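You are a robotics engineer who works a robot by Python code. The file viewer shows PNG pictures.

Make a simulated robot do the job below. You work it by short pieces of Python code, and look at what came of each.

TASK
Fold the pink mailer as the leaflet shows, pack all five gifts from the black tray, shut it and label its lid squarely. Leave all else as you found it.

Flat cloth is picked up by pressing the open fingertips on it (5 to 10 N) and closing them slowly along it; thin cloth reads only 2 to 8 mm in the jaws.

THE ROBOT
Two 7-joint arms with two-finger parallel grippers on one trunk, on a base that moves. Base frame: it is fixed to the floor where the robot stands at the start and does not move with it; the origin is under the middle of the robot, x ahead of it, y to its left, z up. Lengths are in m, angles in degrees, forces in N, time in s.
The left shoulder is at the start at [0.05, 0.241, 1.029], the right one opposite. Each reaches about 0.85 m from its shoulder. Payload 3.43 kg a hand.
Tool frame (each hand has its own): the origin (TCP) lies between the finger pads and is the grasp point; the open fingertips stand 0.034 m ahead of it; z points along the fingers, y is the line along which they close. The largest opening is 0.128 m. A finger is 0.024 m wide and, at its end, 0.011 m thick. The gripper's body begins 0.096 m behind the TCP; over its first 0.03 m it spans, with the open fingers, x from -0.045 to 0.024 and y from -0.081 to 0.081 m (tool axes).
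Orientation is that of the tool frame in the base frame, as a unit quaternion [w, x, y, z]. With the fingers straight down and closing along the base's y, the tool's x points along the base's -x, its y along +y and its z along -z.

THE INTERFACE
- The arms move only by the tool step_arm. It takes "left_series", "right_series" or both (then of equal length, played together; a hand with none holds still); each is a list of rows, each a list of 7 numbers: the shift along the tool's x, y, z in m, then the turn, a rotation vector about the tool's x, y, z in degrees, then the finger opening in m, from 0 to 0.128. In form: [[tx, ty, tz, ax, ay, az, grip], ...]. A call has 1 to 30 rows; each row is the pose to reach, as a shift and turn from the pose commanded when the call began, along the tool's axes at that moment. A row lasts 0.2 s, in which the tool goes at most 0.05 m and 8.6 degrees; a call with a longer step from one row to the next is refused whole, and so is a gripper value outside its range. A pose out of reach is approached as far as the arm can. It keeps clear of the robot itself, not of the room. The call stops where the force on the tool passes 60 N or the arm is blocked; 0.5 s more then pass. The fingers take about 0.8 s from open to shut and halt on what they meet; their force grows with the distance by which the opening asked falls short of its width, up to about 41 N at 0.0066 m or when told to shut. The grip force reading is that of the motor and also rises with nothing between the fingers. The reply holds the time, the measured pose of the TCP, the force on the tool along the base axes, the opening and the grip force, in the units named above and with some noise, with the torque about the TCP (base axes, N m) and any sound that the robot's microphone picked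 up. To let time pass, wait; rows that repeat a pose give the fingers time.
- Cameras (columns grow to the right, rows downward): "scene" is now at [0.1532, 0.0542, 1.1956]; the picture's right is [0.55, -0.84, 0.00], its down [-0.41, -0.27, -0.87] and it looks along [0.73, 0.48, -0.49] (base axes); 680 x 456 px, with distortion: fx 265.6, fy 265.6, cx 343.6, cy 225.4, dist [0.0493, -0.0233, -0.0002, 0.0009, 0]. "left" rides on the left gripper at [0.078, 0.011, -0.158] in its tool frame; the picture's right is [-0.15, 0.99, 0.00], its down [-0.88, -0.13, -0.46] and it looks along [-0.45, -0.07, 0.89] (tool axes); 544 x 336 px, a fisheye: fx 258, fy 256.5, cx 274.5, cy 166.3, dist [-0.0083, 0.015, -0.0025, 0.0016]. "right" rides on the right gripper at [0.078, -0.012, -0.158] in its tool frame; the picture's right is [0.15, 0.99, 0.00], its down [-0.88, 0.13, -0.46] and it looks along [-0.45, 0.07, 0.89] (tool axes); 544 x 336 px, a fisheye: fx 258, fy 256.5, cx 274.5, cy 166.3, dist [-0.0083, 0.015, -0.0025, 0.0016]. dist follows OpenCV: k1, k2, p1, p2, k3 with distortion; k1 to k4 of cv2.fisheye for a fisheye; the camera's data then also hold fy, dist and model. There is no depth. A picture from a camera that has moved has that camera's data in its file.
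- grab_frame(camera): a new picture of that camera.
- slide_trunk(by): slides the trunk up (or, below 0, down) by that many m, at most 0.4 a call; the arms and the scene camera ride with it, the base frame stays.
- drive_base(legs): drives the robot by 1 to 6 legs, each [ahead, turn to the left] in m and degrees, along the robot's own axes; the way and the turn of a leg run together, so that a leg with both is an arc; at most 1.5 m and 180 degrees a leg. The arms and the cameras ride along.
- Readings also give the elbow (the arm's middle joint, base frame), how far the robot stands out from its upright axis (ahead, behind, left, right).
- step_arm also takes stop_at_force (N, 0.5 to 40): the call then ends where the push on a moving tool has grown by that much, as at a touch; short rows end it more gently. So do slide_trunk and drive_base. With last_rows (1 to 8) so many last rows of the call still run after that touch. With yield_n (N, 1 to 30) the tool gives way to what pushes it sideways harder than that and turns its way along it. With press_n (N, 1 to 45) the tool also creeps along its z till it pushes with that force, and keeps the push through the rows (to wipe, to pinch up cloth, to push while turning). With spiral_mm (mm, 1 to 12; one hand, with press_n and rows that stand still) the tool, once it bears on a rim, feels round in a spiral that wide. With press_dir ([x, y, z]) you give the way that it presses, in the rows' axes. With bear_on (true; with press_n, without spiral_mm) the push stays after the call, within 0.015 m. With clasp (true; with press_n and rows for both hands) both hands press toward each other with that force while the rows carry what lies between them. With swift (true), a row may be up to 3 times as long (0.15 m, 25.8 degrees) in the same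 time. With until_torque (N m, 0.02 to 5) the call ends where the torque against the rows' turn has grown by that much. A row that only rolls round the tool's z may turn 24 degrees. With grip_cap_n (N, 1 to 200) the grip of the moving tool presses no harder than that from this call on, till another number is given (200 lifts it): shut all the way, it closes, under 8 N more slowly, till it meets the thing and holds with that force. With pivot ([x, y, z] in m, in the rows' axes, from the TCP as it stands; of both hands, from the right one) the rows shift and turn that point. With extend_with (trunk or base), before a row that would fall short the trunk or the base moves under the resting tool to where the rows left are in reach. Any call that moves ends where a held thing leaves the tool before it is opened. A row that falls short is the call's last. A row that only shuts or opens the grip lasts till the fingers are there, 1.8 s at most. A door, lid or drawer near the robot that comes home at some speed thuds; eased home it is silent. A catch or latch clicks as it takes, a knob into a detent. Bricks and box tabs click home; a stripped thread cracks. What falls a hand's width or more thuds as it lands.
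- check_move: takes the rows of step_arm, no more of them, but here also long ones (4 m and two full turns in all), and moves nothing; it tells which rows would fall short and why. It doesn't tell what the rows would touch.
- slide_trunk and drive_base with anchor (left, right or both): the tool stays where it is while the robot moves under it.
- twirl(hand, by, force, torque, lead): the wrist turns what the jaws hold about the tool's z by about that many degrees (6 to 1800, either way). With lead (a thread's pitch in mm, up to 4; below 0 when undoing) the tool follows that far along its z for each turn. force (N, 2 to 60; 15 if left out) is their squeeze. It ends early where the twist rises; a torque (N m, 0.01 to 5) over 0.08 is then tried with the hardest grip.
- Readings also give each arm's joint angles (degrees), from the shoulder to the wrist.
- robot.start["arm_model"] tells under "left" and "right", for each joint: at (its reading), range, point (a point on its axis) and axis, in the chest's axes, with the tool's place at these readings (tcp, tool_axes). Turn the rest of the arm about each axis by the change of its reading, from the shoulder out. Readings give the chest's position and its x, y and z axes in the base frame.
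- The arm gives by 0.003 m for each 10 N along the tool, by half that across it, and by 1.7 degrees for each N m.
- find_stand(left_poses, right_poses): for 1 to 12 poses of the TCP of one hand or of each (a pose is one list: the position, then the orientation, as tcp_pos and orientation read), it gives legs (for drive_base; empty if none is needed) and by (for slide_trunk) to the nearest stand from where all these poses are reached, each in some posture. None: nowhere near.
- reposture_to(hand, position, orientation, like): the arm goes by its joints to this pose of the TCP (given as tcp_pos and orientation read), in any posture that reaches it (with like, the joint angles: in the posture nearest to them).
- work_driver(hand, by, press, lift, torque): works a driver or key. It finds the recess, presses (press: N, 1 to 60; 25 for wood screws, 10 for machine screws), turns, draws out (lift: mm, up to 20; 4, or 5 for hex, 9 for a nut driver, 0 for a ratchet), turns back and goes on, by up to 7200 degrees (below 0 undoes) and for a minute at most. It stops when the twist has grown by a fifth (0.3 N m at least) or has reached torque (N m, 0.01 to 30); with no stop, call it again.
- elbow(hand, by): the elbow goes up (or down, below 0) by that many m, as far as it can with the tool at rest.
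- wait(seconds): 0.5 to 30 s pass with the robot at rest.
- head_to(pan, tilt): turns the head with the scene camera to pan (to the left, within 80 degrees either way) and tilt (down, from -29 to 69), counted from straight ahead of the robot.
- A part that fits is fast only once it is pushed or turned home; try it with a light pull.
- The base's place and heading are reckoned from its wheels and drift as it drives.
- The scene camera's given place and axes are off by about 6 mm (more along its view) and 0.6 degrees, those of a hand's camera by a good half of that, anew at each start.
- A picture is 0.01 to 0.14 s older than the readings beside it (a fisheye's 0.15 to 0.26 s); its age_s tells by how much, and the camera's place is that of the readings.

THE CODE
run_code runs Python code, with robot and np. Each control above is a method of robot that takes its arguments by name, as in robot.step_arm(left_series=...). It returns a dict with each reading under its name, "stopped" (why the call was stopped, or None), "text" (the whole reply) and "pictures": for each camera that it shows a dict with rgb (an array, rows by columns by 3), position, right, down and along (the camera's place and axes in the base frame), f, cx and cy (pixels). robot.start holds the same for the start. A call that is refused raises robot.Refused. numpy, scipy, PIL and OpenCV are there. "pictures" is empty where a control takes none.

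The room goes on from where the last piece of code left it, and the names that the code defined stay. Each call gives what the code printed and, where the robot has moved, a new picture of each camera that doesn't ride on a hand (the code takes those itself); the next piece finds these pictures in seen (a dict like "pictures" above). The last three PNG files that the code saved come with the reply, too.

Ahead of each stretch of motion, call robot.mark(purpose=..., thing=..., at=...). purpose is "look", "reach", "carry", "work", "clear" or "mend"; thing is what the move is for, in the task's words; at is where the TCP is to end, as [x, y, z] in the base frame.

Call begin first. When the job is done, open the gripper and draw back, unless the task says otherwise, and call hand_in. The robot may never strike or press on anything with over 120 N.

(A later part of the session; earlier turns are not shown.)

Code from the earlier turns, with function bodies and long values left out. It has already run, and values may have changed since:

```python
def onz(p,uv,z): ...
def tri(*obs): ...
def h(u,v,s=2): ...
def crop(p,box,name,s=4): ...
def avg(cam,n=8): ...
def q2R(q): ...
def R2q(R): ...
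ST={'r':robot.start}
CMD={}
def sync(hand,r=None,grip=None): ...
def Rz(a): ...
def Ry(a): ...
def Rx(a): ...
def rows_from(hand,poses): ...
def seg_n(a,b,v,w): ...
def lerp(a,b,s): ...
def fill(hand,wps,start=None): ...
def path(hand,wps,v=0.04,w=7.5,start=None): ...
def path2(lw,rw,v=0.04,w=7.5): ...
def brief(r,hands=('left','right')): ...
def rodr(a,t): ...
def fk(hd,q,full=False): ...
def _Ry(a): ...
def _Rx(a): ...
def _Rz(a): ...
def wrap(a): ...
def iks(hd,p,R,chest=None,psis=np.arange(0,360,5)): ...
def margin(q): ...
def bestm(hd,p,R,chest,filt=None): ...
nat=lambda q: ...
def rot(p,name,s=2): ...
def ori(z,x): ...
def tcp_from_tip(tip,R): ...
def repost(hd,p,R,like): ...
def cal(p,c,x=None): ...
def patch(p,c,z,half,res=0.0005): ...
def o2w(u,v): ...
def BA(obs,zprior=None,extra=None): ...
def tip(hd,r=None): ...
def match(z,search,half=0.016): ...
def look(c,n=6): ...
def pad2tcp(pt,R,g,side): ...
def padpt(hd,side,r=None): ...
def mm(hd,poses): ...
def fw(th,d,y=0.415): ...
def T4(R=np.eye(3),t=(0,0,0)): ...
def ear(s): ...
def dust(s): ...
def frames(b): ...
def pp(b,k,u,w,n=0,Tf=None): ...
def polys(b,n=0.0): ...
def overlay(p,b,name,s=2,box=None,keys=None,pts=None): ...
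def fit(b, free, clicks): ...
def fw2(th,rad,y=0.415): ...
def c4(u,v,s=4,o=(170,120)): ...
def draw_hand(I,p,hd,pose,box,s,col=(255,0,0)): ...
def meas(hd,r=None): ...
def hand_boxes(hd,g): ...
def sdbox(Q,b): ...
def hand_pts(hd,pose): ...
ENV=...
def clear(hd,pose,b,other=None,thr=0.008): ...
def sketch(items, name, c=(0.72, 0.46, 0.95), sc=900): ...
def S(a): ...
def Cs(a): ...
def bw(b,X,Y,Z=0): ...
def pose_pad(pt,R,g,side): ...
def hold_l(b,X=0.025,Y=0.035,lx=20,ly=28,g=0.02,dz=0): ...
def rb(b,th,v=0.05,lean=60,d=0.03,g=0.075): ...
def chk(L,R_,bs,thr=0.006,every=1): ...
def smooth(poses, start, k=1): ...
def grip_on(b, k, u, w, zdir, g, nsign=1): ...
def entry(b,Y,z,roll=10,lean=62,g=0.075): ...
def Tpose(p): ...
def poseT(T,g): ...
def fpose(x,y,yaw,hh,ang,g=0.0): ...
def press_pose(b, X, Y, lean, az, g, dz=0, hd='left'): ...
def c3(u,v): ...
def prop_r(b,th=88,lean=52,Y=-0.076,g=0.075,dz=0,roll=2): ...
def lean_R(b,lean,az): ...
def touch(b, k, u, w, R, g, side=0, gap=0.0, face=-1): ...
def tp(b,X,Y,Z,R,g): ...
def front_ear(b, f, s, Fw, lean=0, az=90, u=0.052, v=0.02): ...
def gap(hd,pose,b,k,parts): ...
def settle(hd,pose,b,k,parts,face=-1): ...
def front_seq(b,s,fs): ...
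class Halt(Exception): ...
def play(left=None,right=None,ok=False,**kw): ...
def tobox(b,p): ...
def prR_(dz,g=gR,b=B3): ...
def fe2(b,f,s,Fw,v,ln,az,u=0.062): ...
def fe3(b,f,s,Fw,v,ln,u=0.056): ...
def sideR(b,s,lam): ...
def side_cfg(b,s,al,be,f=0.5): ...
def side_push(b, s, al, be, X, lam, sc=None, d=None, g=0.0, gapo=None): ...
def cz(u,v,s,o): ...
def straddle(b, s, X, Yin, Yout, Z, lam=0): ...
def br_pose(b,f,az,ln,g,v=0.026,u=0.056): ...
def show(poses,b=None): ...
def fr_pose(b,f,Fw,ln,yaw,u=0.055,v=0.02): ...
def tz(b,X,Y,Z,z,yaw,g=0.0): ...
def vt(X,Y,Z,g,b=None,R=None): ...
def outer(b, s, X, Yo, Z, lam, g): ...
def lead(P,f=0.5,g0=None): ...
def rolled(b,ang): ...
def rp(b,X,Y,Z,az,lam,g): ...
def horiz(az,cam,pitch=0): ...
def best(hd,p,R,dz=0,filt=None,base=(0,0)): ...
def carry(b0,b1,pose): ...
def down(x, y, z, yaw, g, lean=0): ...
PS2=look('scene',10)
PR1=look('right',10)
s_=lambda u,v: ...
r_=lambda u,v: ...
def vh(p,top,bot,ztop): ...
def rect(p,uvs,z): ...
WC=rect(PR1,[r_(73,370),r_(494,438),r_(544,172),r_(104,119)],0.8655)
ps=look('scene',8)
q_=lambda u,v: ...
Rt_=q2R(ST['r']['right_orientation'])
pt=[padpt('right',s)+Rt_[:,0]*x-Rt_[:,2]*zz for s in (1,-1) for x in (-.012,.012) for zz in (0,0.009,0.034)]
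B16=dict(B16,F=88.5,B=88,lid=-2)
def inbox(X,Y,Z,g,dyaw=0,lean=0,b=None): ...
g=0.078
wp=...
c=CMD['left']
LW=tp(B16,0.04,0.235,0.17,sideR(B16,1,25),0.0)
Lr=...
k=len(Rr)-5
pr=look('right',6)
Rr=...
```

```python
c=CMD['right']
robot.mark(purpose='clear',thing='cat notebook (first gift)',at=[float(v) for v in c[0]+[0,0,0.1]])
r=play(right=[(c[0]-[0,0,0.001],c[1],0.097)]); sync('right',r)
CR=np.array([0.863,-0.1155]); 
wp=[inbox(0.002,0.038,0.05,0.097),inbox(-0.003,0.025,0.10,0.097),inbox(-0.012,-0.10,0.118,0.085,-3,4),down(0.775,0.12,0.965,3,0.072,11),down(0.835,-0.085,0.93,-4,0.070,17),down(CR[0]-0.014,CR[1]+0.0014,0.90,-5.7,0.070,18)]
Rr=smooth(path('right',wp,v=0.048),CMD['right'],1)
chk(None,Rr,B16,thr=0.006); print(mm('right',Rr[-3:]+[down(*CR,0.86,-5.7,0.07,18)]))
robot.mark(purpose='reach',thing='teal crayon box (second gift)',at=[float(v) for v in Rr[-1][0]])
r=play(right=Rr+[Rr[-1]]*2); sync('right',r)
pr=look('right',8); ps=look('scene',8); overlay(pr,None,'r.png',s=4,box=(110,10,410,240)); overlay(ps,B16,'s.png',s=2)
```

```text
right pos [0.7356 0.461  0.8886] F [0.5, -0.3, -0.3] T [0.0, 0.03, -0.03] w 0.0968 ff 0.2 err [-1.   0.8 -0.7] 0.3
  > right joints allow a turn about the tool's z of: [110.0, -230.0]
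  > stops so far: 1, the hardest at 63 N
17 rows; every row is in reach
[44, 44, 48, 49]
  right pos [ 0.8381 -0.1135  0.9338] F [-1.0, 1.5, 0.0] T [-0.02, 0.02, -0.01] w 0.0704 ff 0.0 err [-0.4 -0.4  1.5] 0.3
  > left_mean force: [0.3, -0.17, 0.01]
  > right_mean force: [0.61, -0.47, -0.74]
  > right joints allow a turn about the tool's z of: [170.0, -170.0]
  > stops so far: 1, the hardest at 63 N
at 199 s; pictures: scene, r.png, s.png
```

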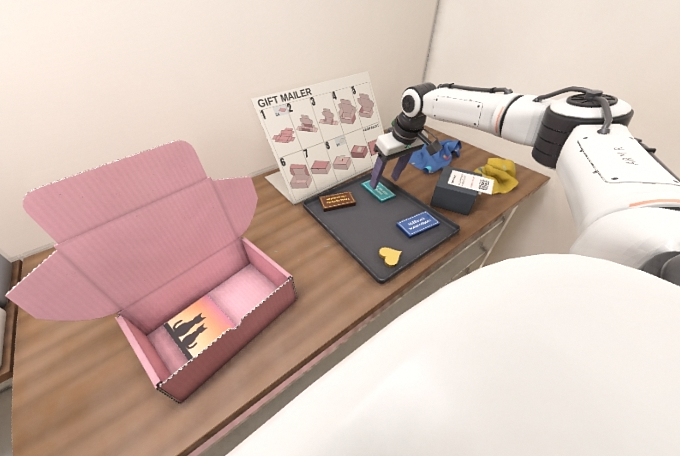

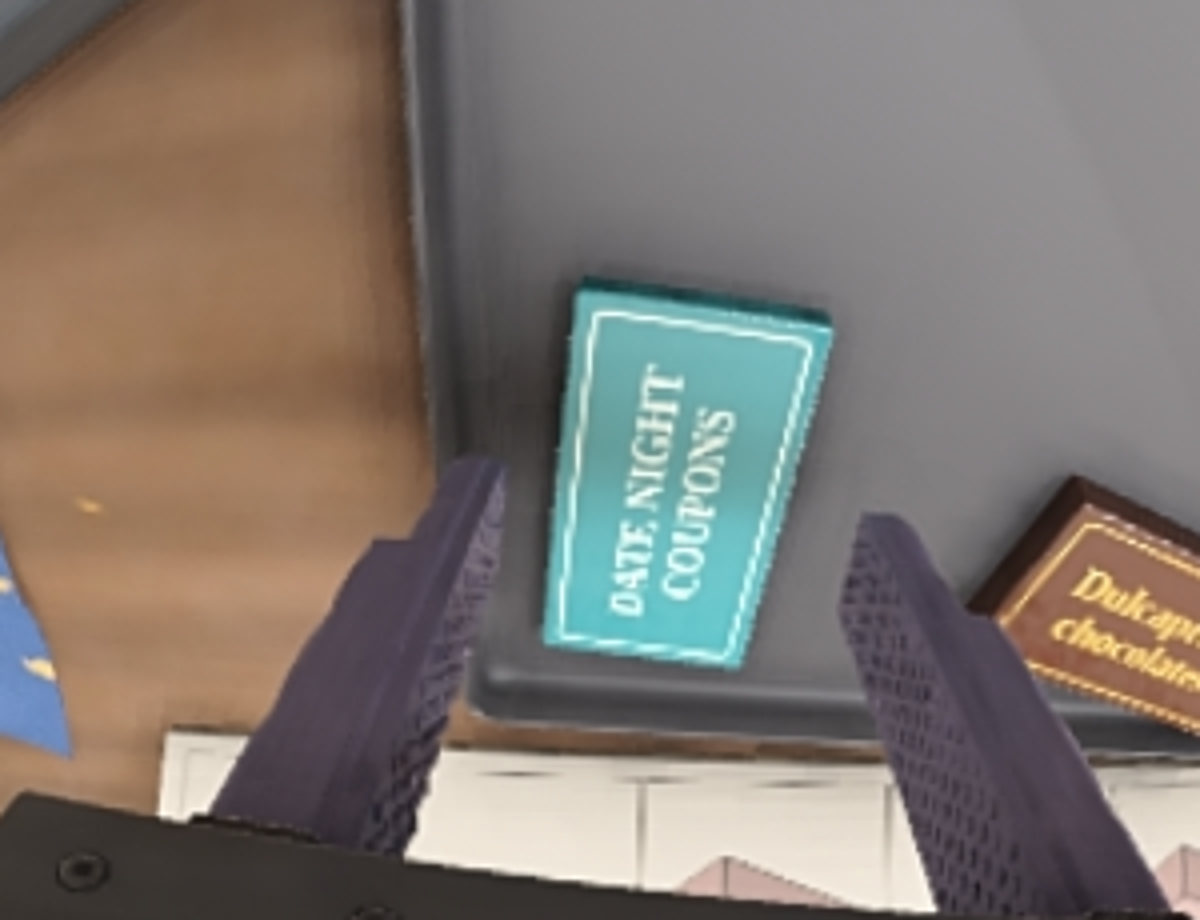

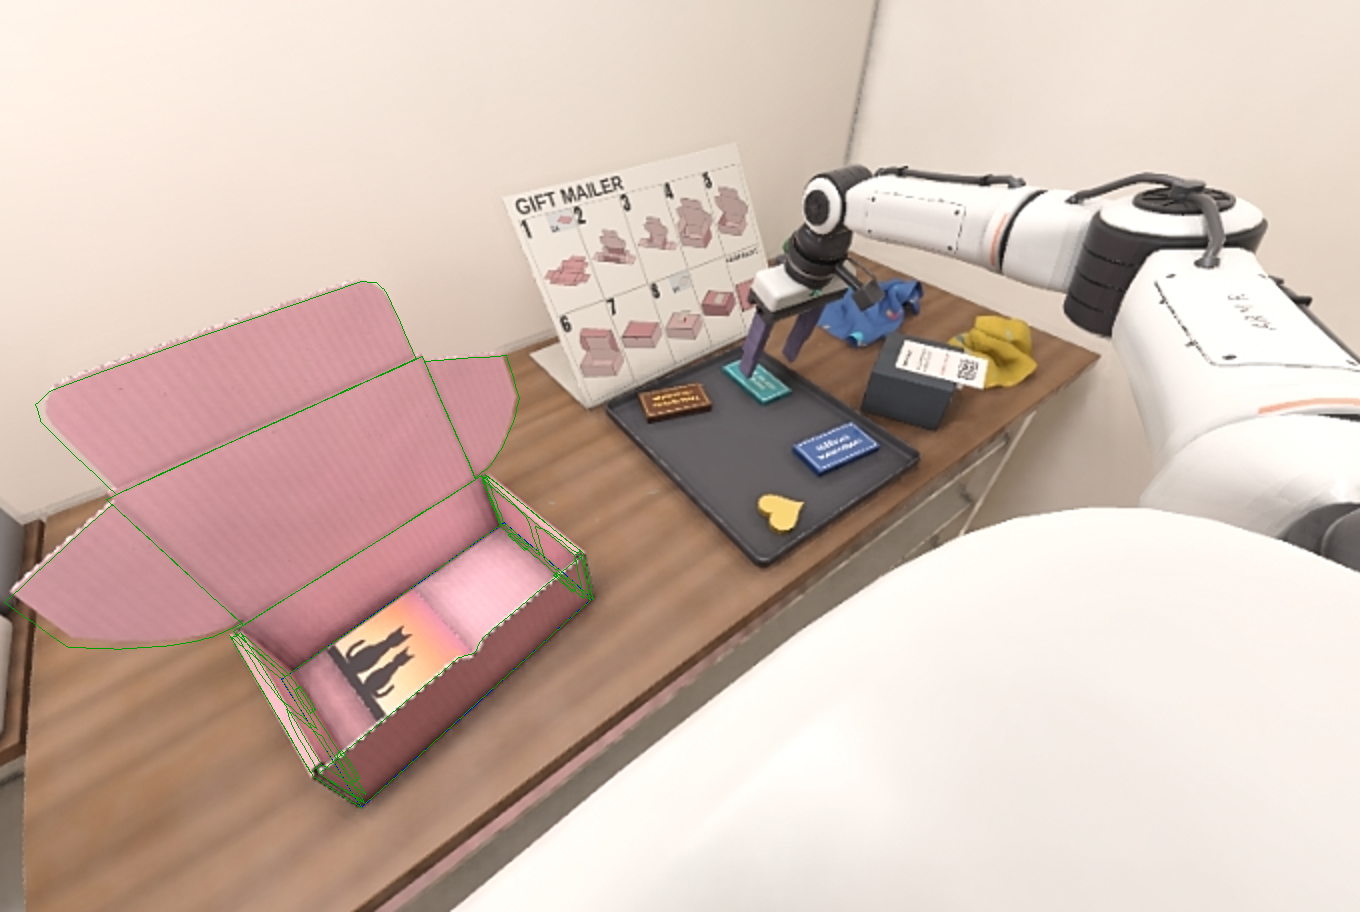

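```python
q_=lambda u,v:cz(u,v,4,(110,10))
print(tri((PR1,r_(156,789)),(pr,q_(577,291))),tri((PS2,s_(613,255)),(pr,q_(834,325))),tri((PS2,s_(555,70)),(pr,q_(541,645))))
CRc=rect(pr,[q_(541,645),q_(741,669),q_(834,325),q_(577,291)],0.864)
print('thick',vh(pr,q_(577,291),q_(586,277),0.864),vh(pr,q_(834,325),q_(828,312),0.864))
print('rim',[np.round(onz(pr,q_(*uv),z)[0],4) for uv,z in [((478,450),0.855),((438,450),0.872),((490,668),0.855),((480,715),0.872)]])
print('choc',[np.round(onz(pr,q_(*uv),0.867)[0],4) for uv in [(1088,502)]], 'leaflet',np.round(onz(pr,q_(640,752),0.85)[0],4))
```

```text
(array([ 0.8139, -0.1403,  0.8597]), [0.0008, 0.0008]) (array([ 0.8167, -0.0852,  0.8621]), [0.001, 0.001]) (array([ 0.9216, -0.1511,  0.8622]), [0.0007, 0.0007])
[ 0.869  -0.1177  0.864 ] len 0.1089 wid 0.0554 az -5.5 85.3
thick 0.007628659426922146 0.0064361074665897355
rim [array([ 0.8619, -0.1656,  0.855 ]), array([ 0.8502, -0.1711,  0.872 ]), array([ 0.9416, -0.1682,  0.855 ]), array([ 0.9434, -0.1687,  0.872 ])]
choc [array([ 0.8559, -0.0157,  0.867 ])] leaflet [ 0.9839 -0.1225  0.85  ]
at 199 s; pictures: none, as the robot has not moved
```

```python
tg=down(0.872,-0.1175,0.8575,-5.3,0.066,15); print(mm('right',[tg]))
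Rr=path('right',[down(0.866,-0.117,0.876,-5.3,0.066,16),down(0.871,-0.1175,0.863,-5.3,0.066,15),tg],v=0.04)
robot.mark(purpose='reach',thing='teal coupon book (second gift)',at=[float(v) for v in tg[0]])
r=play(right=Rr+[tg]); print(np.round(tip('right'),4))
```

```text
[37]
  right pos [ 0.8655 -0.1153  0.8899] F [-0.4, 0.7, 0.6] T [0.0, -0.02, 0.01] w 0.0664 ff 0.1 err [ 2.3  1.4 -0.4] 0.3
  > right joints allow a turn about the tool's z of: [180.0, -160.0]
  > stops so far: 1, the hardest at 63 N
[ 0.8744 -0.1162  0.8571]
at 200 s; pictures: scene
```

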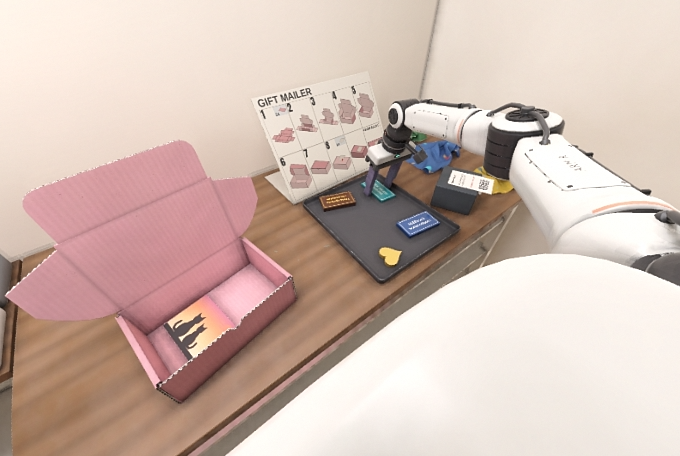

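```python
sync('right',r,grip=0.066); c=CMD['right']; g=0.052
r=play(right=[(c[0],c[1],g)],grip_cap_n=15)
t0=tip('right')
wp=[down(t0[0]-0.003,t0[1],0.885,-5.3,g,15),down(0.85,-0.085,0.93,-3,g,15),down(0.775,0.14,0.968,6,g,15),inbox(-0.006,-0.135,0.116,g,0,15),inbox(0.002,-0.062,0.104,g,0,15),inbox(0.006,-0.053,0.065,g,0,15),inbox(0.007,-0.053,0.03,g,0,15)]
Rr=smooth(path('right',wp,v=0.048),CMD['right'],1)
chk(None,Rr,B16,thr=0.008)
if r['right_finger_force']>3 and r['right_width']>0.045:
    robot.mark(purpose='carry',thing='teal coupon book (second gift)',at=[float(v) for v in inbox(0.007,-0.053,0.005,g,0,15)[0]])
    r=play(right=Rr+[Rr[-1]]); sync('right',r)
    pr=look('right',6); overlay(pr,B16,'r.png',s=2)
```

```text
right pos [ 0.8654 -0.1151  0.89  ] F [0.0, -1.3, 2.5] T [0.09, 0.09, -0.05] w 0.0555 ff 11.9 err [-0.1  0.2  0.1] 0.3
  > left_mean force: [0.09, -0.17, 0.21]
  > right_mean force: [-0.03, -0.32, 1.89]
  > right joints allow a turn about the tool's z of: [180.0, -160.0]
  > stops so far: 1, the hardest at 63 N
0 L {} R {'f+1/tray': 5.7, 'f-1/tray': 5.7}
16 rows; every row is in reach
  right pos [0.7476 0.366  0.9171] F [-0.2, 0.2, -0.6] T [-0.01, 0.01, -0.02] w 0.0555 ff 12.3 err [-1.7 -1.8  2.8] 0.2
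  > right joints allow a turn about the tool's z of: [110.0, -240.0]
  > stops so far: 1, the hardest at 63 N
at 206 s; pictures: scene, r.png
```

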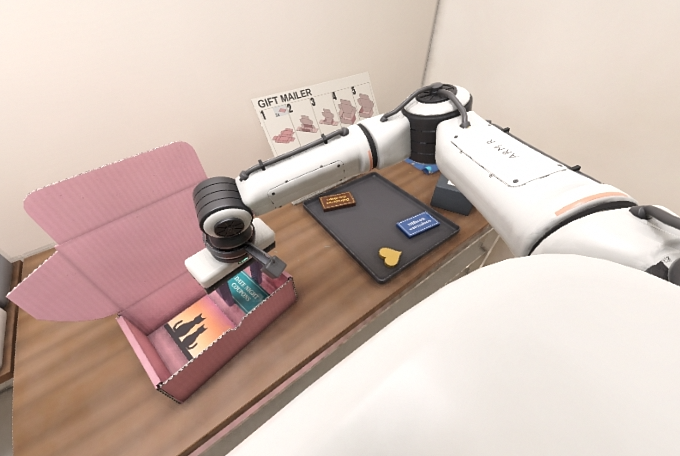

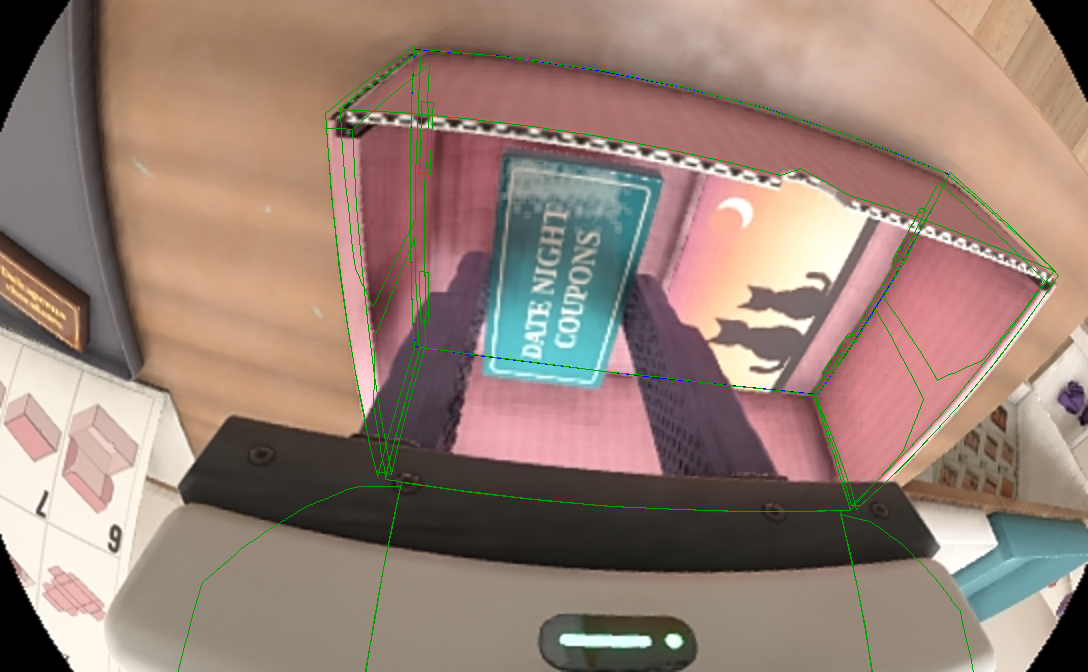

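```python
P=[inbox(0.007,-0.053,z,g,0,15) for z in (0.016,0.008,0.005)]
r=play(right=P); print(np.round(tobox(B16,tip('right'))*1000,1))
assert abs(r['right_force'][2])<12
c=CMD['right']
robot.mark(purpose='clear',thing='teal coupon book (second gift)',at=[float(v) for v in c[0]+[0,0,0.1]])
r=play(right=[(c[0],c[1],0.067)]); sync('right',r)
CH=np.array([0.899,0.0195])
wp=[inbox(0.0,-0.053,0.05,0.067,0,15),inbox(-0.008,-0.062,0.102,0.067,0,15),inbox(-0.015,-0.15,0.115,0.08,-6,15),down(0.83,0.09,0.945,-10,0.105,15),down(CH[0]-0.012,CH[1]+0.004,0.902,-19,0.114,15)]
Rr=smooth(path('right',wp,v=0.048),CMD['right'],1)
chk(None,Rr,B16,thr=0.006)
robot.mark(purpose='reach',thing='chocolate box (third gift)',at=[float(v) for v in Rr[-1][0]])
r=play(right=Rr+[Rr[-1]]*2); sync('right',r)
pr=look('right',8); ps=look('scene',8); overlay(pr,None,'r.png',s=4,box=(140,10,440,240)); overlay(ps,None,'s.png',s=4,box=(100,150,420,410))
```

```text
right pos [0.7467 0.3679 0.8893] F [0.4, 1.4, 2.3] T [0.08, -0.13, 0.06] w 0.0555 ff 12.5 err [-2.6  0.1 -0. ] 0.2
  > right joints allow a turn about the tool's z of: [110.0, -240.0]
  > stops so far: 1, the hardest at 63 N
[  4.6 -52.4   5. ]
  right pos [0.7462 0.3676 0.8891] F [0.4, 0.2, 2.6] T [0.07, 0.03, 0.0] w 0.0673 ff 0.1 err [-3.1 -0.2 -0.2] 0.3
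  > left_mean force: [-0.2, 0.19, 0.04]
  > right_mean force: [0.84, -0.63, 2.29]
  > right joints allow a turn about the tool's z of: [110.0, -240.0]
  > stops so far: 1, the hardest at 63 N
13 rows; every row is in reach
  right pos [0.8814 0.0251 0.9369] F [-0.2, 0.6, -0.4] T [-0.02, 0.0, 0.0] w 0.114 ff 0.1 err [ 2.7 -1.3  2.1] 0.2
  > left_mean force: [-0.37, 0.07, 0.3]
  > right_mean force: [0.18, -0.04, -0.17]
  > right joints allow a turn about the tool's z of: [130.0, -210.0]
  > stops so far: 1, the hardest at 63 N
at 212 s; pictures: scene, r.png, s.png
```

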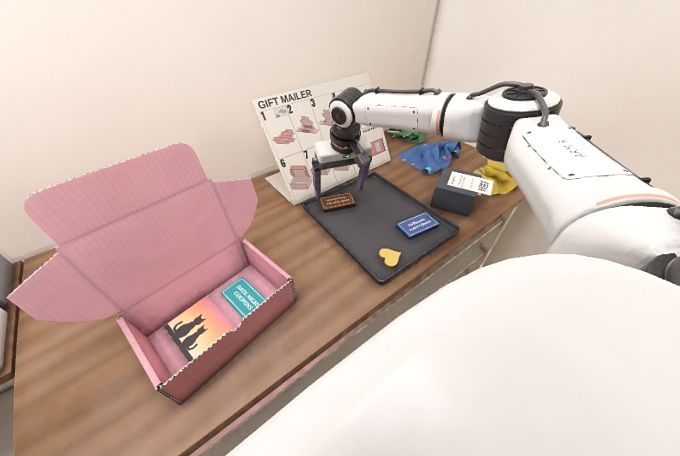

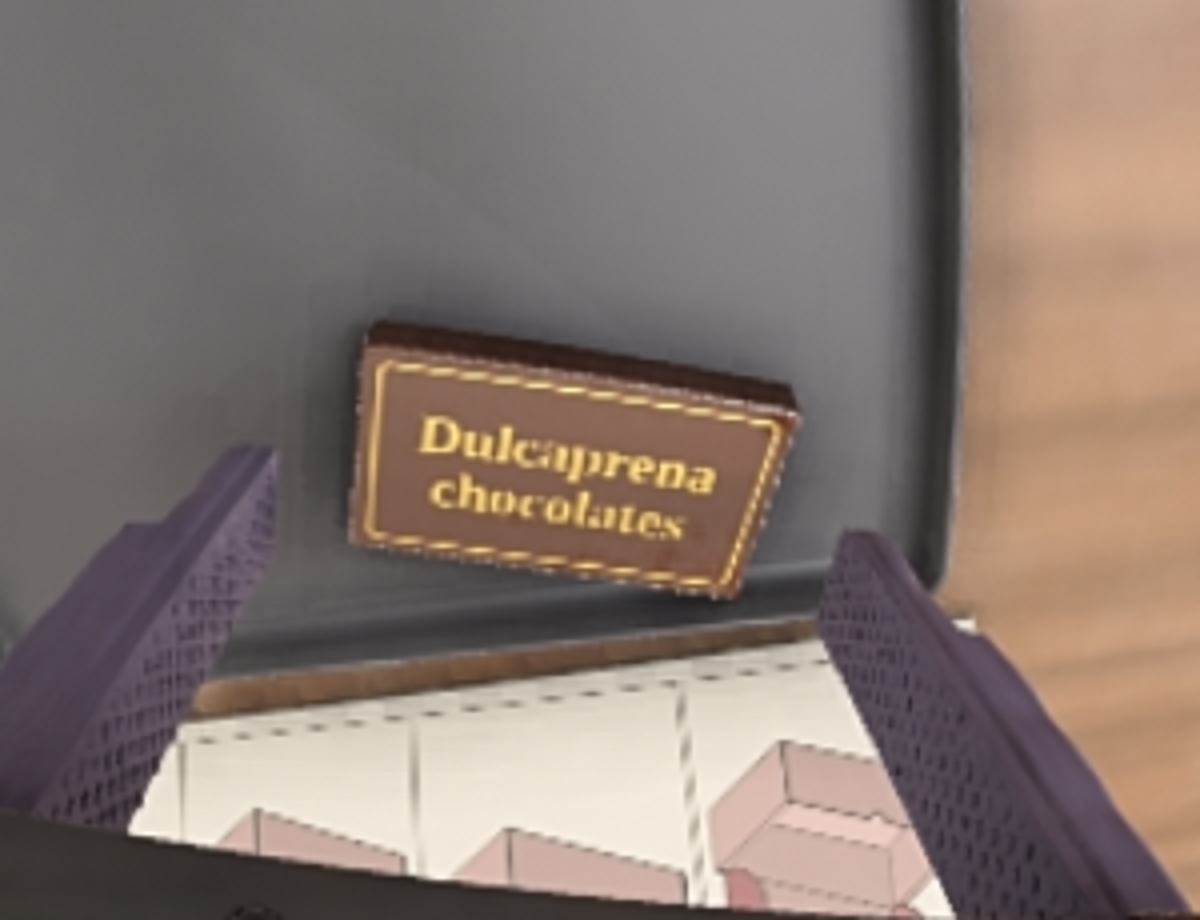

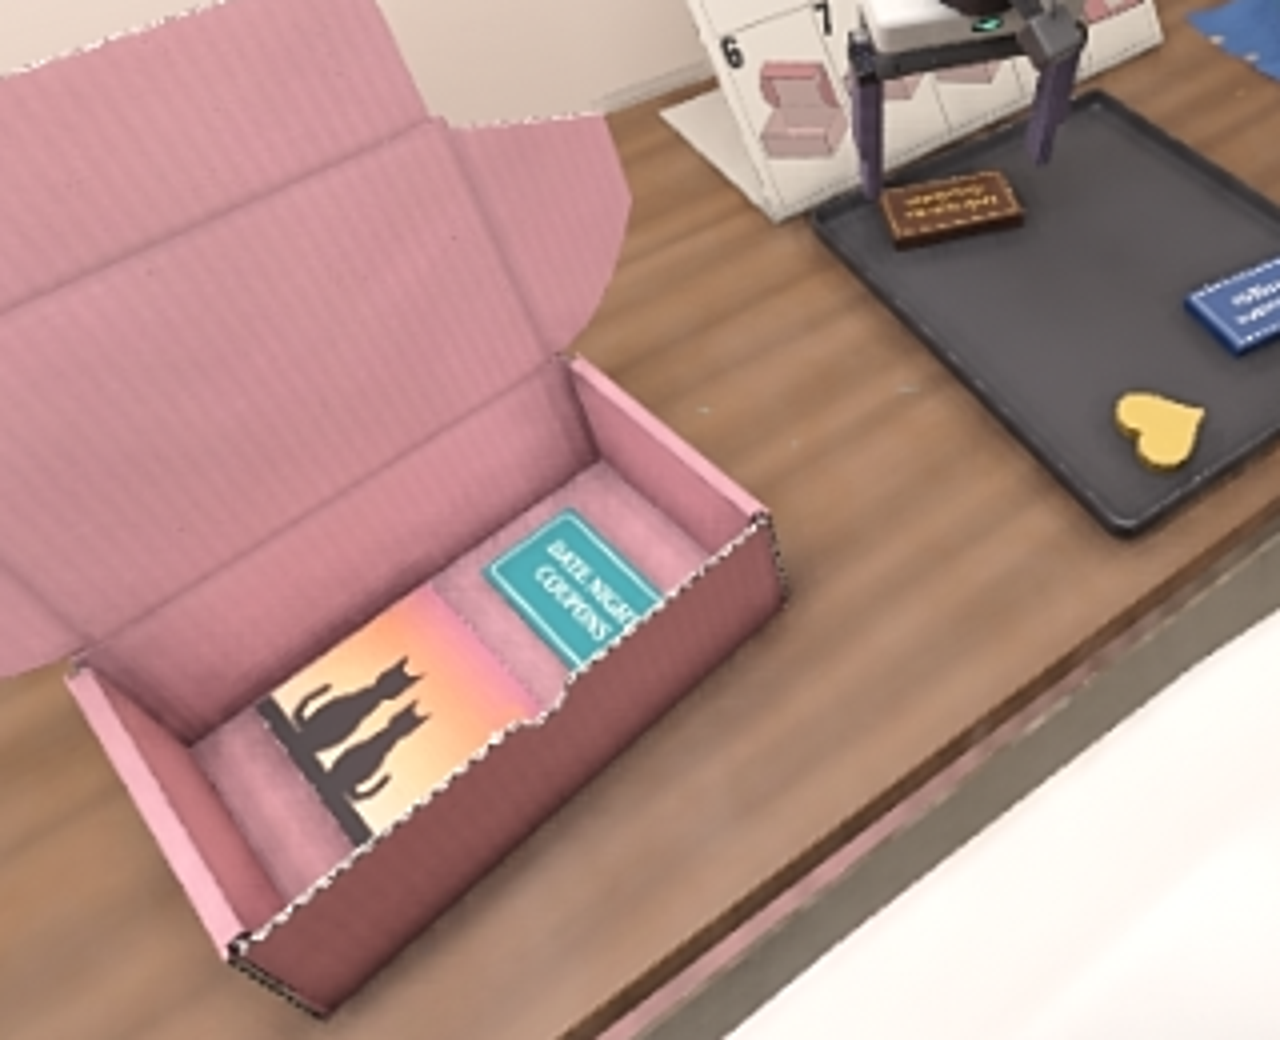

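```python
q_=lambda u,v:cz(u,v,4,(140,10))
CHc=rect(pr,[q_(349,542),q_(737,601),q_(801,417),q_(365,346)],0.866)
print('thick',vh(pr,q_(365,346),q_(374,321),0.866))
yw=-19.5; fw=np.array([Cs(yw),S(yw)]); t=CHc[:2]+0.001*fw
tg=down(t[0],t[1],0.8588,yw,0.112,15)
Rr=path('right',[down(*(t-0.006*fw),0.878,yw,0.112,15),down(*(t-0.001*fw),0.864,yw,0.112,15),tg],v=0.04)
r=play(right=Rr+[tg]); print(np.round(tip('right'),4)); assert abs(r['right_force'][2])<8
sync('right',r,grip=0.112); c=CMD['right']; g=0.093
r=play(right=[(c[0],c[1],g)],grip_cap_n=15)
t0=tip('right'); off=t0[2]-0.854
wp=[down(t0[0]-0.005,t0[1],0.886,yw,g,15),down(0.865,0.04,0.935,-14,g,15),down(0.785,0.17,0.970,0,g,15),inbox(-0.003,-0.12,0.118,g,-2,15),inbox(0.02,0.005,0.110,g,0,15),inbox(0.033,0.033,0.08,g,0,15),inbox(0.038,0.034,0.04,g,0,15)]
Rr=smooth(path('right',wp,v=0.048),CMD['right'],1)
chk(None,Rr,B16,thr=0.006)
if r['right_finger_force']>3 and r['right_width']>0.085:
    robot.mark(purpose='carry',thing='chocolate box (third gift)',at=[float(v) for v in inbox(0.038,0.034,0.018,g,0,15)[0]])
    r=play(right=Rr+[Rr[-1]]); sync('right',r)
    pr=look('right',6); overlay(pr,B16,'r.png',s=2)
```

```text
[0.901  0.0209 0.866 ] len 0.0564 wid 0.0999 az -19.9 69.8
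thick 0.012825866524634577
  right pos [0.8924 0.026  0.889 ] F [0.3, 0.1, 0.4] T [0.01, -0.02, 0.0] w 0.114 ff 0.1 err [-1.3  2.5 -2.6] 0.1
  > right joints allow a turn about the tool's z of: [130.0, -200.0]
  > stops so far: 1, the hardest at 63 N
[0.9007 0.0231 0.8561]
  right pos [0.8923 0.0262 0.8892] F [0.4, 0.5, -0.7] T [-0.01, 0.0, 0.04] w 0.0993 ff 11.8 err [-0.1  0.2  0.2] 0.0
  > left_mean force: [0.15, 0.11, 0.0]
  > right_mean force: [0.01, -0.25, 0.12]
  > right joints allow a turn about the tool's z of: [130.0, -200.0]
  > stops so far: 1, the hardest at 63 N
15 rows; every row is in reach
  right pos [0.7626 0.457  0.9258] F [-0.2, 0.6, -0.7] T [0.02, 0.0, -0.01] w 0.0993 ff 12.6 err [ 1.1 -2.3  1.5] 0.4
  > right joints allow a turn about the tool's z of: [150.0, -240.0]
  > stops so far: 1, the hardest at 63 N
at 218 s; pictures: scene, r.png
```

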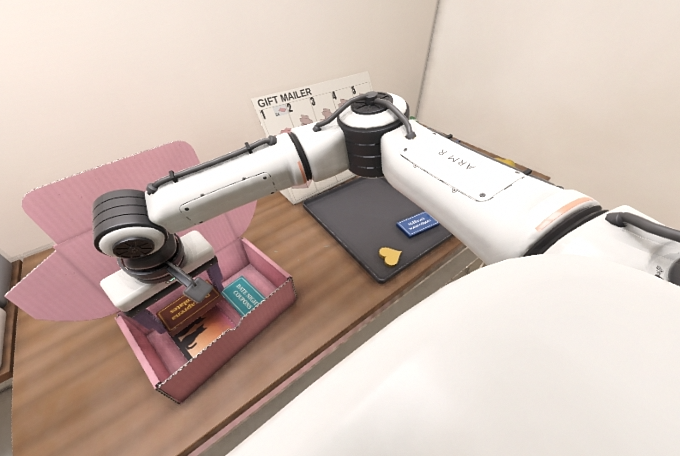

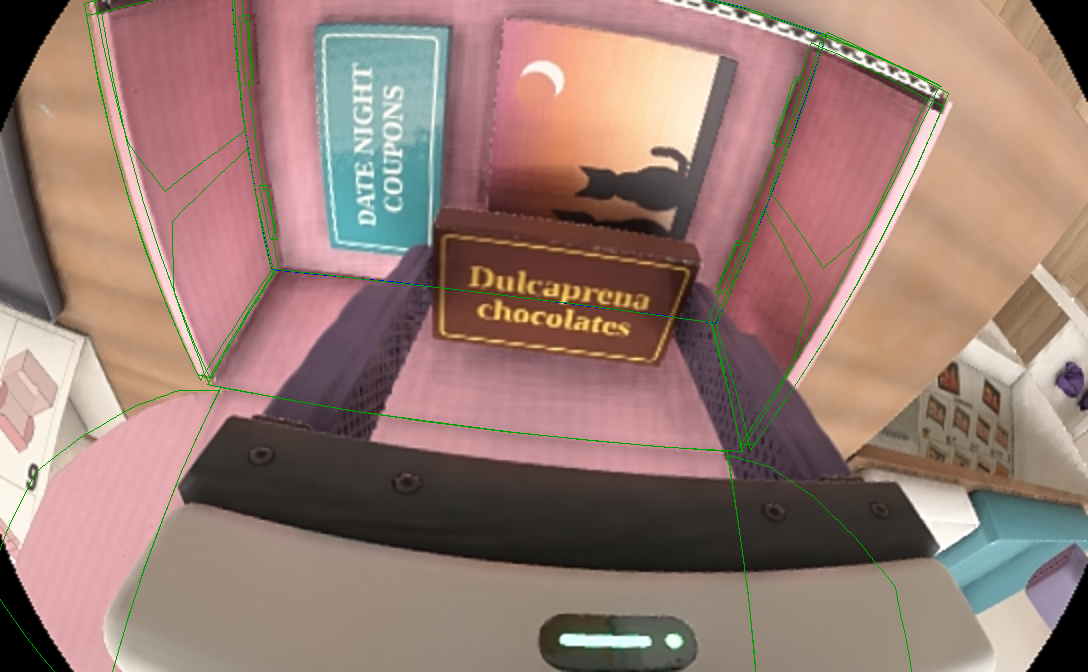

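```python
P=[inbox(0.038,0.034,z,g,0,15) for z in (0.027,0.020,0.0172)]
r=play(right=P); print(np.round(tobox(B16,tip('right'))*1000,1))
assert abs(r['right_force'][2])<12
c=CMD['right']
robot.mark(purpose='clear',thing='chocolate box (third gift)',at=[float(v) for v in c[0]+[0,0,0.1]])
r=play(right=[(c[0],c[1],0.110)]); sync('right',r)
HT=np.array([0.648,0.0395])
wp=[inbox(0.028,0.032,0.06,0.110,0,15),inbox(0.012,0.015,0.105,0.11,0,14),inbox(-0.03,-0.12,0.115,0.09,-8,9),down(0.675,0.12,0.945,-9,0.072,3),down(HT[0],HT[1],0.897,-15,0.072,0)]
Rr=smooth(path('right',wp,v=0.048),CMD['right'],1)
chk(None,Rr,B16,thr=0.006)
robot.mark(purpose='reach',thing='yellow heart (fourth gift)',at=[float(v) for v in Rr[-1][0]])
r=play(right=Rr+[Rr[-1]]*2); sync('right',r)
pr=look('right',8); ps=look('scene',8); overlay(pr,None,'r.png',s=4,box=(100,0,400,230)); overlay(ps,None,'s.png',s=4,box=(100,150,420,410))
```

```text
right pos [0.7612 0.461  0.9022] F [-0.2, 0.2, 0.4] T [-0.01, 0.05, 0.0] w 0.0993 ff 12.2 err [-0.3  1.7  0.7] 0.4
  > right joints allow a turn about the tool's z of: [150.0, -240.0]
  > stops so far: 1, the hardest at 63 N
[38.  35.9 17.8]
  right pos [0.7613 0.4611 0.9022] F [0.2, 0.2, -0.2] T [0.0, 0.0, 0.02] w 0.1105 ff 0.0 err [-0.2  1.8  0.7] 0.5
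  > left_mean force: [0.16, 0.04, 0.13]
  > right_mean force: [0.3, 0.08, -0.2]
  > right joints allow a turn about the tool's z of: [150.0, -240.0]
  > stops so far: 1, the hardest at 63 N
13 rows; every row is in reach
  right pos [0.6516 0.0406 0.9311] F [-0.3, 0.2, 0.4] T [-0.02, 0.02, 0.02] w 0.0794 ff 0.0 err [3.6 1.1 0.1] 0.1
  > left_mean force: [-0.15, -0.16, -0.15]
  > right_mean force: [0.2, -0.41, -0.11]
  > right joints allow a turn about the tool's z of: [120.0, -220.0]
  > stops so far: 1, the hardest at 63 N
at 224 s; pictures: scene, r.png, s.png
```

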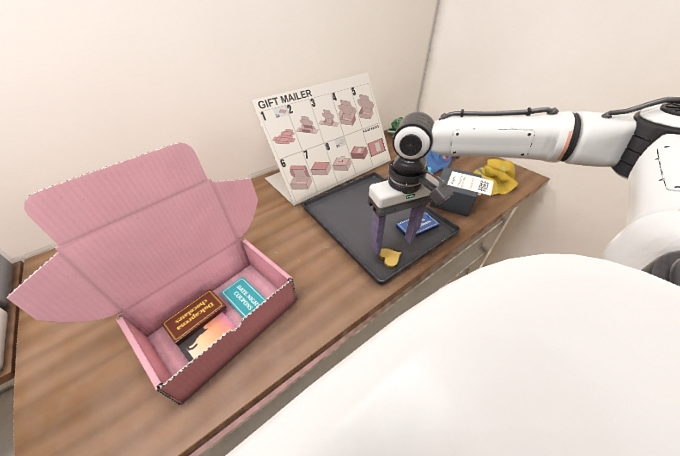

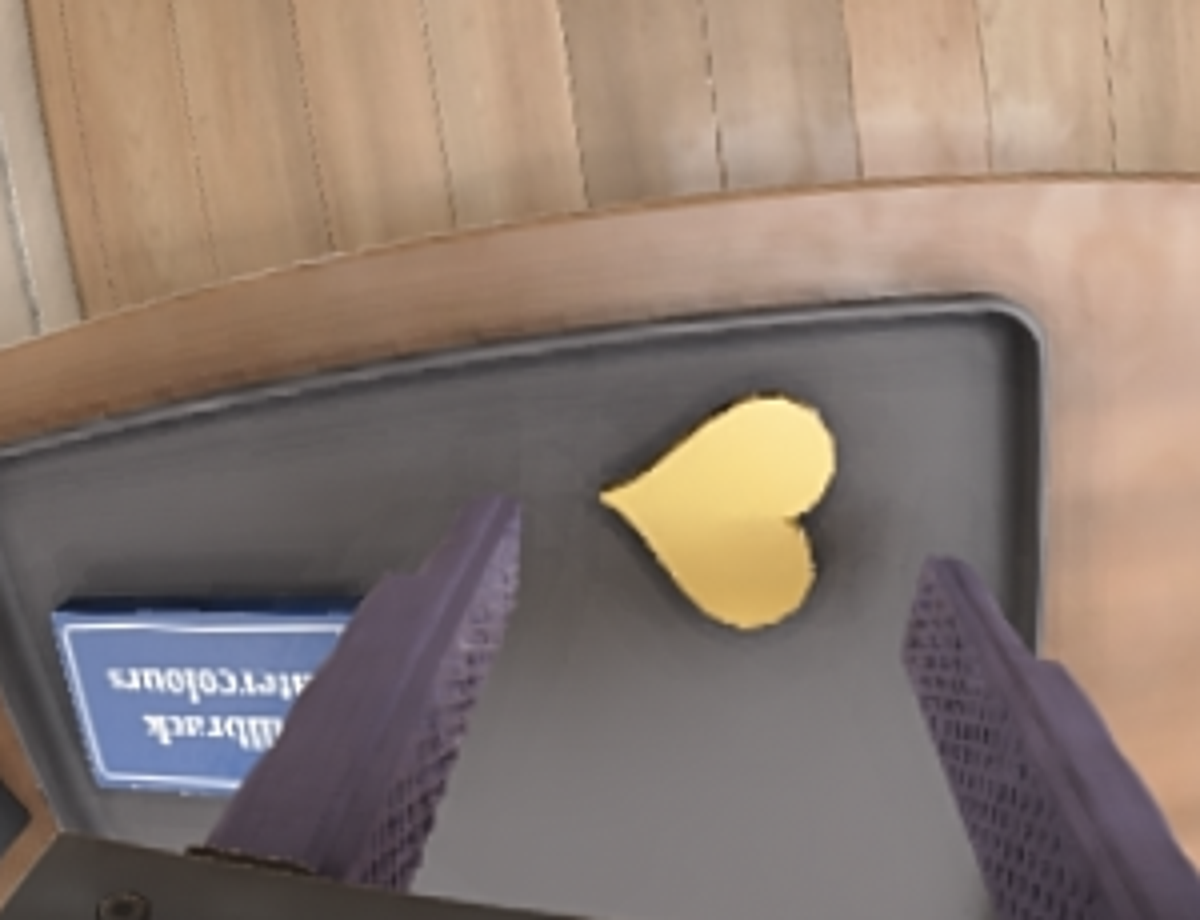

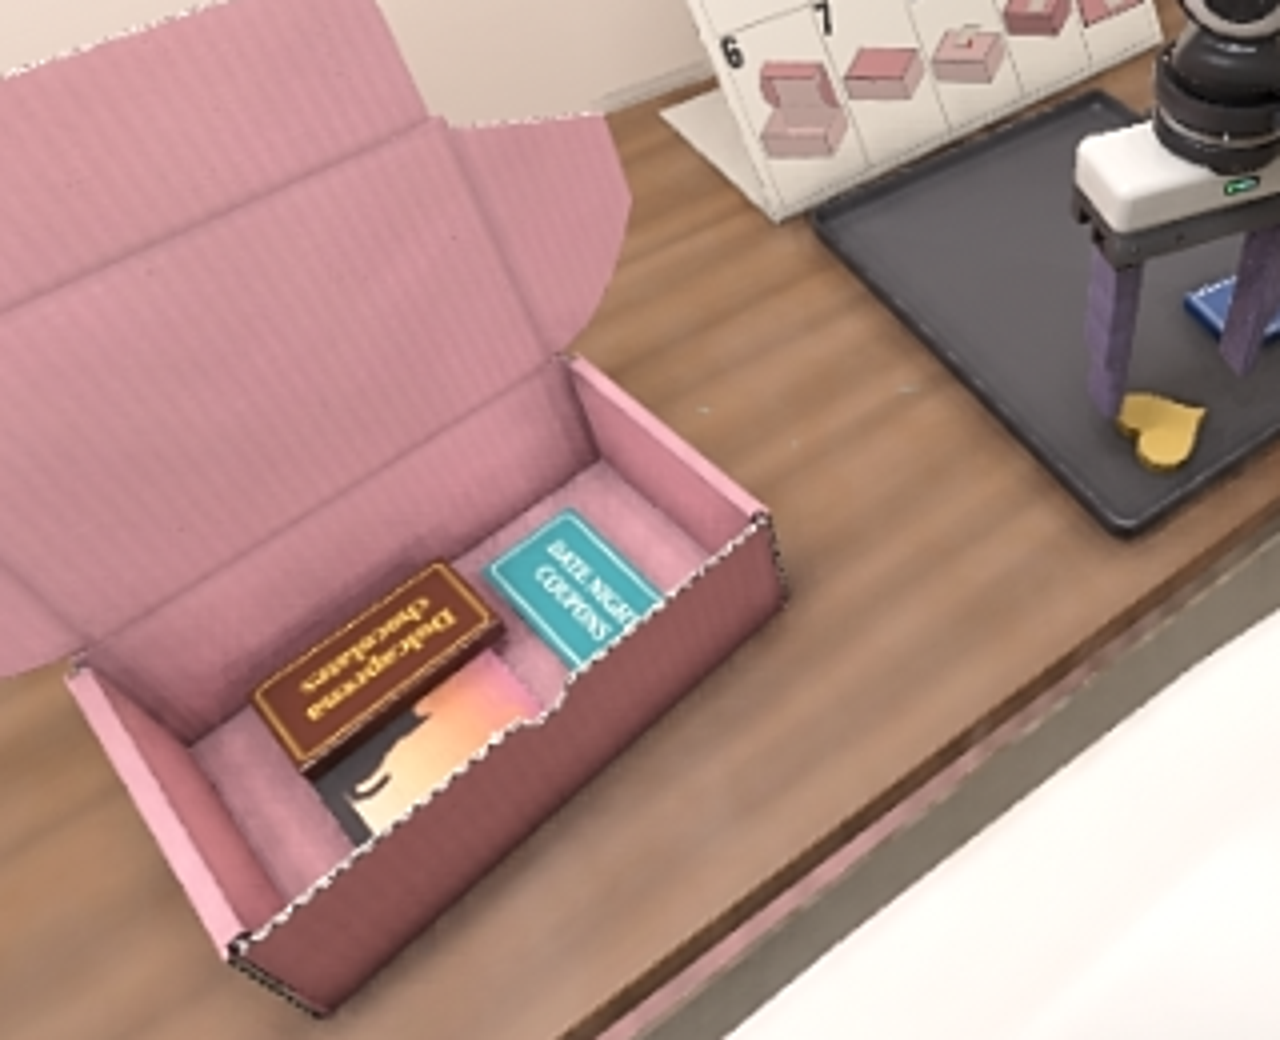

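```python
q_=lambda u,v:cz(u,v,4,(100,0))
print(tri((PS2,s_(776,657)),(pr,q_(599,495))),tri((PS2,s_(643,699)),(pr,q_(787,521))))
T_,C_,L1_,L2_=[onz(pr,q_(*uv),0.8615)[0] for uv in [(599,495),(787,521),(836,468),(815,575)]]
Lm_=(L1_+L2_)/2; ax=Lm_-T_; yw=np.degrees(np.arctan2(*(C_-T_)[[1,0]]))-90; HT=(T_+Lm_)[:2]/2; print(HT,np.linalg.norm(ax),yw)
tg=down(HT[0],HT[1],0.8552,yw,0.070,0)
Rr=path('right',[down(*HT,0.875,yw,0.070),down(*HT,0.861,yw,0.070),tg],v=0.04)
r=play(right=Rr+[tg]); print(np.round(tip('right'),4)); assert abs(r['right_force'][2])<8
sync('right',r,grip=0.070); c=CMD['right']; g=0.046
r=play(right=[(c[0],c[1],g)],grip_cap_n=15)
t0=tip('right')
wp=[down(t0[0],t0[1],0.885,yw,g),down(0.655,0.08,0.94,-11,g),down(0.69,0.20,0.966,0,g),inbox(-0.028,-0.10,0.114,g,-3),inbox(-0.028,0.01,0.104,g),inbox(-0.029,0.037,0.075,g),inbox(-0.029,0.04,0.04,g)]
Rr=smooth(path('right',wp,v=0.048),CMD['right'],1)
chk(None,Rr,B16,thr=0.006)
if r['right_finger_force']>3 and r['right_width']>0.047:
    robot.mark(purpose='carry',thing='yellow heart (fourth gift)',at=[float(v) for v in inbox(-0.029,0.04,0.016,g)[0]])
    r=play(right=Rr+[Rr[-1]]); sync('right',r)
pr=look('right',6); overlay(pr,B16,'r.png',s=2)
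```

```text
(array([0.6389, 0.0137, 0.8648]), [0.0006, 0.0006]) (array([0.652 , 0.0559, 0.8621]), [0.0002, 0.0002])
[0.6469 0.0391] 0.052968496827161135 -15.177080352203902
  right pos [0.6444 0.0391 0.8885] F [0.0, -0.4, -0.3] T [0.01, -0.01, 0.01] w 0.0745 ff 0.0 err [-2.5 -0.  -0.7] 0.3
  > right joints allow a turn about the tool's z of: [120.0, -220.0]
  > stops so far: 1, the hardest at 63 N
[0.6443 0.039  0.8545]
  right pos [0.6446 0.0387 0.8887] F [0.4, 0.0, 1.5] T [0.05, -0.03, -0.02] w 0.0508 ff 12.1 err [ 0.2 -0.4  0.2] 0.4
  > left_mean force: [0.2, 0.15, 0.0]
  > right_mean force: [0.23, 0.0, 0.18]
  > right joints allow a turn about the tool's z of: [120.0, -220.0]
  > stops so far: 1, the hardest at 63 N
14 rows; every row is in reach
  right pos [0.7023 0.4524 0.9229] F [0.5, -0.2, 0.7] T [-0.01, 0.0, -0.01] w 0.0508 ff 12.2 err [-1.  -0.7 -2.6] 0.6
  > right joints allow a turn about the tool's z of: [110.0, -230.0]
  > stops so far: 1, the hardest at 63 N
at 231 s; pictures: scene, r.png
```

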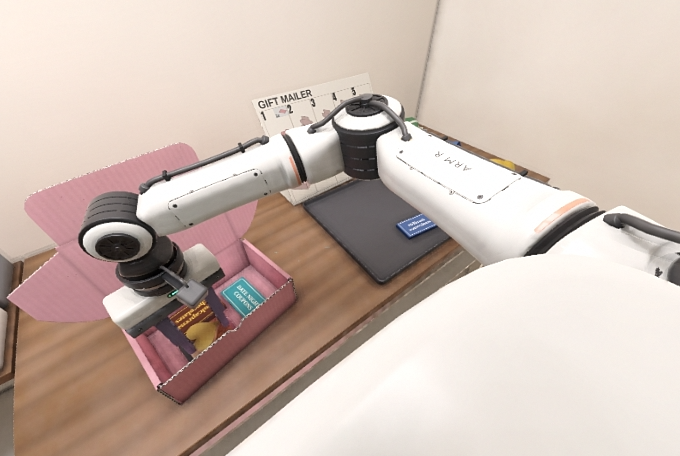

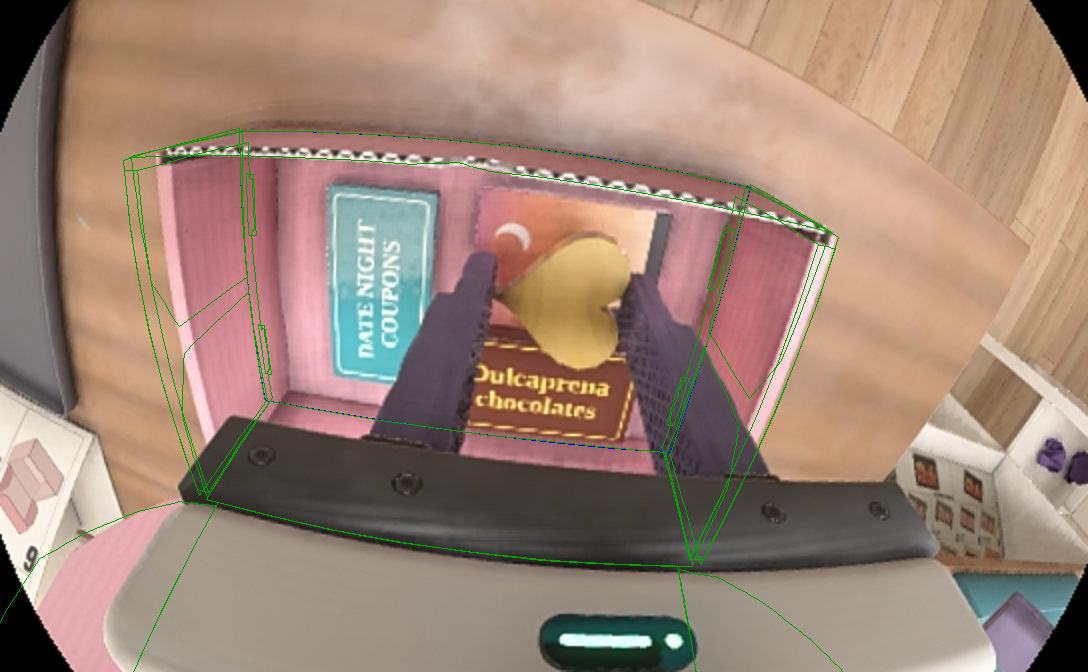

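```python
P=[inbox(-0.028,0.04,z,g) for z in (0.025,0.018,0.0152)]
r=play(right=P); print(np.round(tobox(B16,tip('right'))*1000,1))
assert abs(r['right_force'][2])<12
c=CMD['right']
robot.mark(purpose='clear',thing='yellow heart (fourth gift)',at=[float(v) for v in c[0]+[0,0,0.1]])
r=play(right=[(c[0],c[1],0.068)]); sync('right',r)
wp=[inbox(-0.028,0.038,0.06,0.068),inbox(-0.028,0.02,0.103,0.068,4),inbox(-0.035,-0.12,0.115,0.072,24),down(0.70,0.05,0.945,66,0.075),down(0.686,-0.085,0.915,80,0.075),down(WC[0],WC[1],0.897,82.2,0.075)]
Rr=smooth(path('right',wp,v=0.048),CMD['right'],1)
chk(None,Rr,B16,thr=0.006)
robot.mark(purpose='reach',thing='blue watercolour box (fifth gift)',at=[float(v) for v in Rr[-1][0]])
r=play(right=Rr+[Rr[-1]]*3); sync('right',r)
PR5=pr=look('right',12); ps=look('scene',8); overlay(pr,None,'r.png',s=2); overlay(ps,None,'s.png',s=4,box=(100,150,420,410))
```

```text
right pos [0.706  0.454  0.9021] F [0.3, 0.7, -0.1] T [-0.01, 0.0, -0.02] w 0.0508 ff 12.3 err [1.7 0.7 1.4] 0.5
  > right joints allow a turn about the tool's z of: [100.0, -230.0]
  > stops so far: 1, the hardest at 63 N
[-26.4  40.6  16.6]
  right pos [0.706  0.4541 0.9021] F [-0.4, -0.7, 1.2] T [0.01, 0.01, 0.0] w 0.0681 ff 0.1 err [1.7 0.8 1.4] 0.4
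  > left_mean force: [-0.04, 0.02, -0.08]
  > right_mean force: [0.31, 0.05, -0.13]
  > right joints allow a turn about the tool's z of: [100.0, -230.0]
  > stops so far: 1, the hardest at 63 N
15 rows; every row is in reach
  right pos [ 0.6813 -0.1001  0.9346] F [-0.4, 0.5, 0.2] T [-0.04, -0.02, 0.01] w 0.0749 ff 0.1 err [-3.2 -4.9  3.6] 0.2
  > left_mean force: [0.14, 0.49, 0.05]
  > right_mean force: [0.21, -0.53, -0.15]
  > right joints allow a turn about the tool's z of: [250.0, -90.0]
  > stops so far: 1, the hardest at 63 N
at 237 s; pictures: scene, r.png, s.png
```

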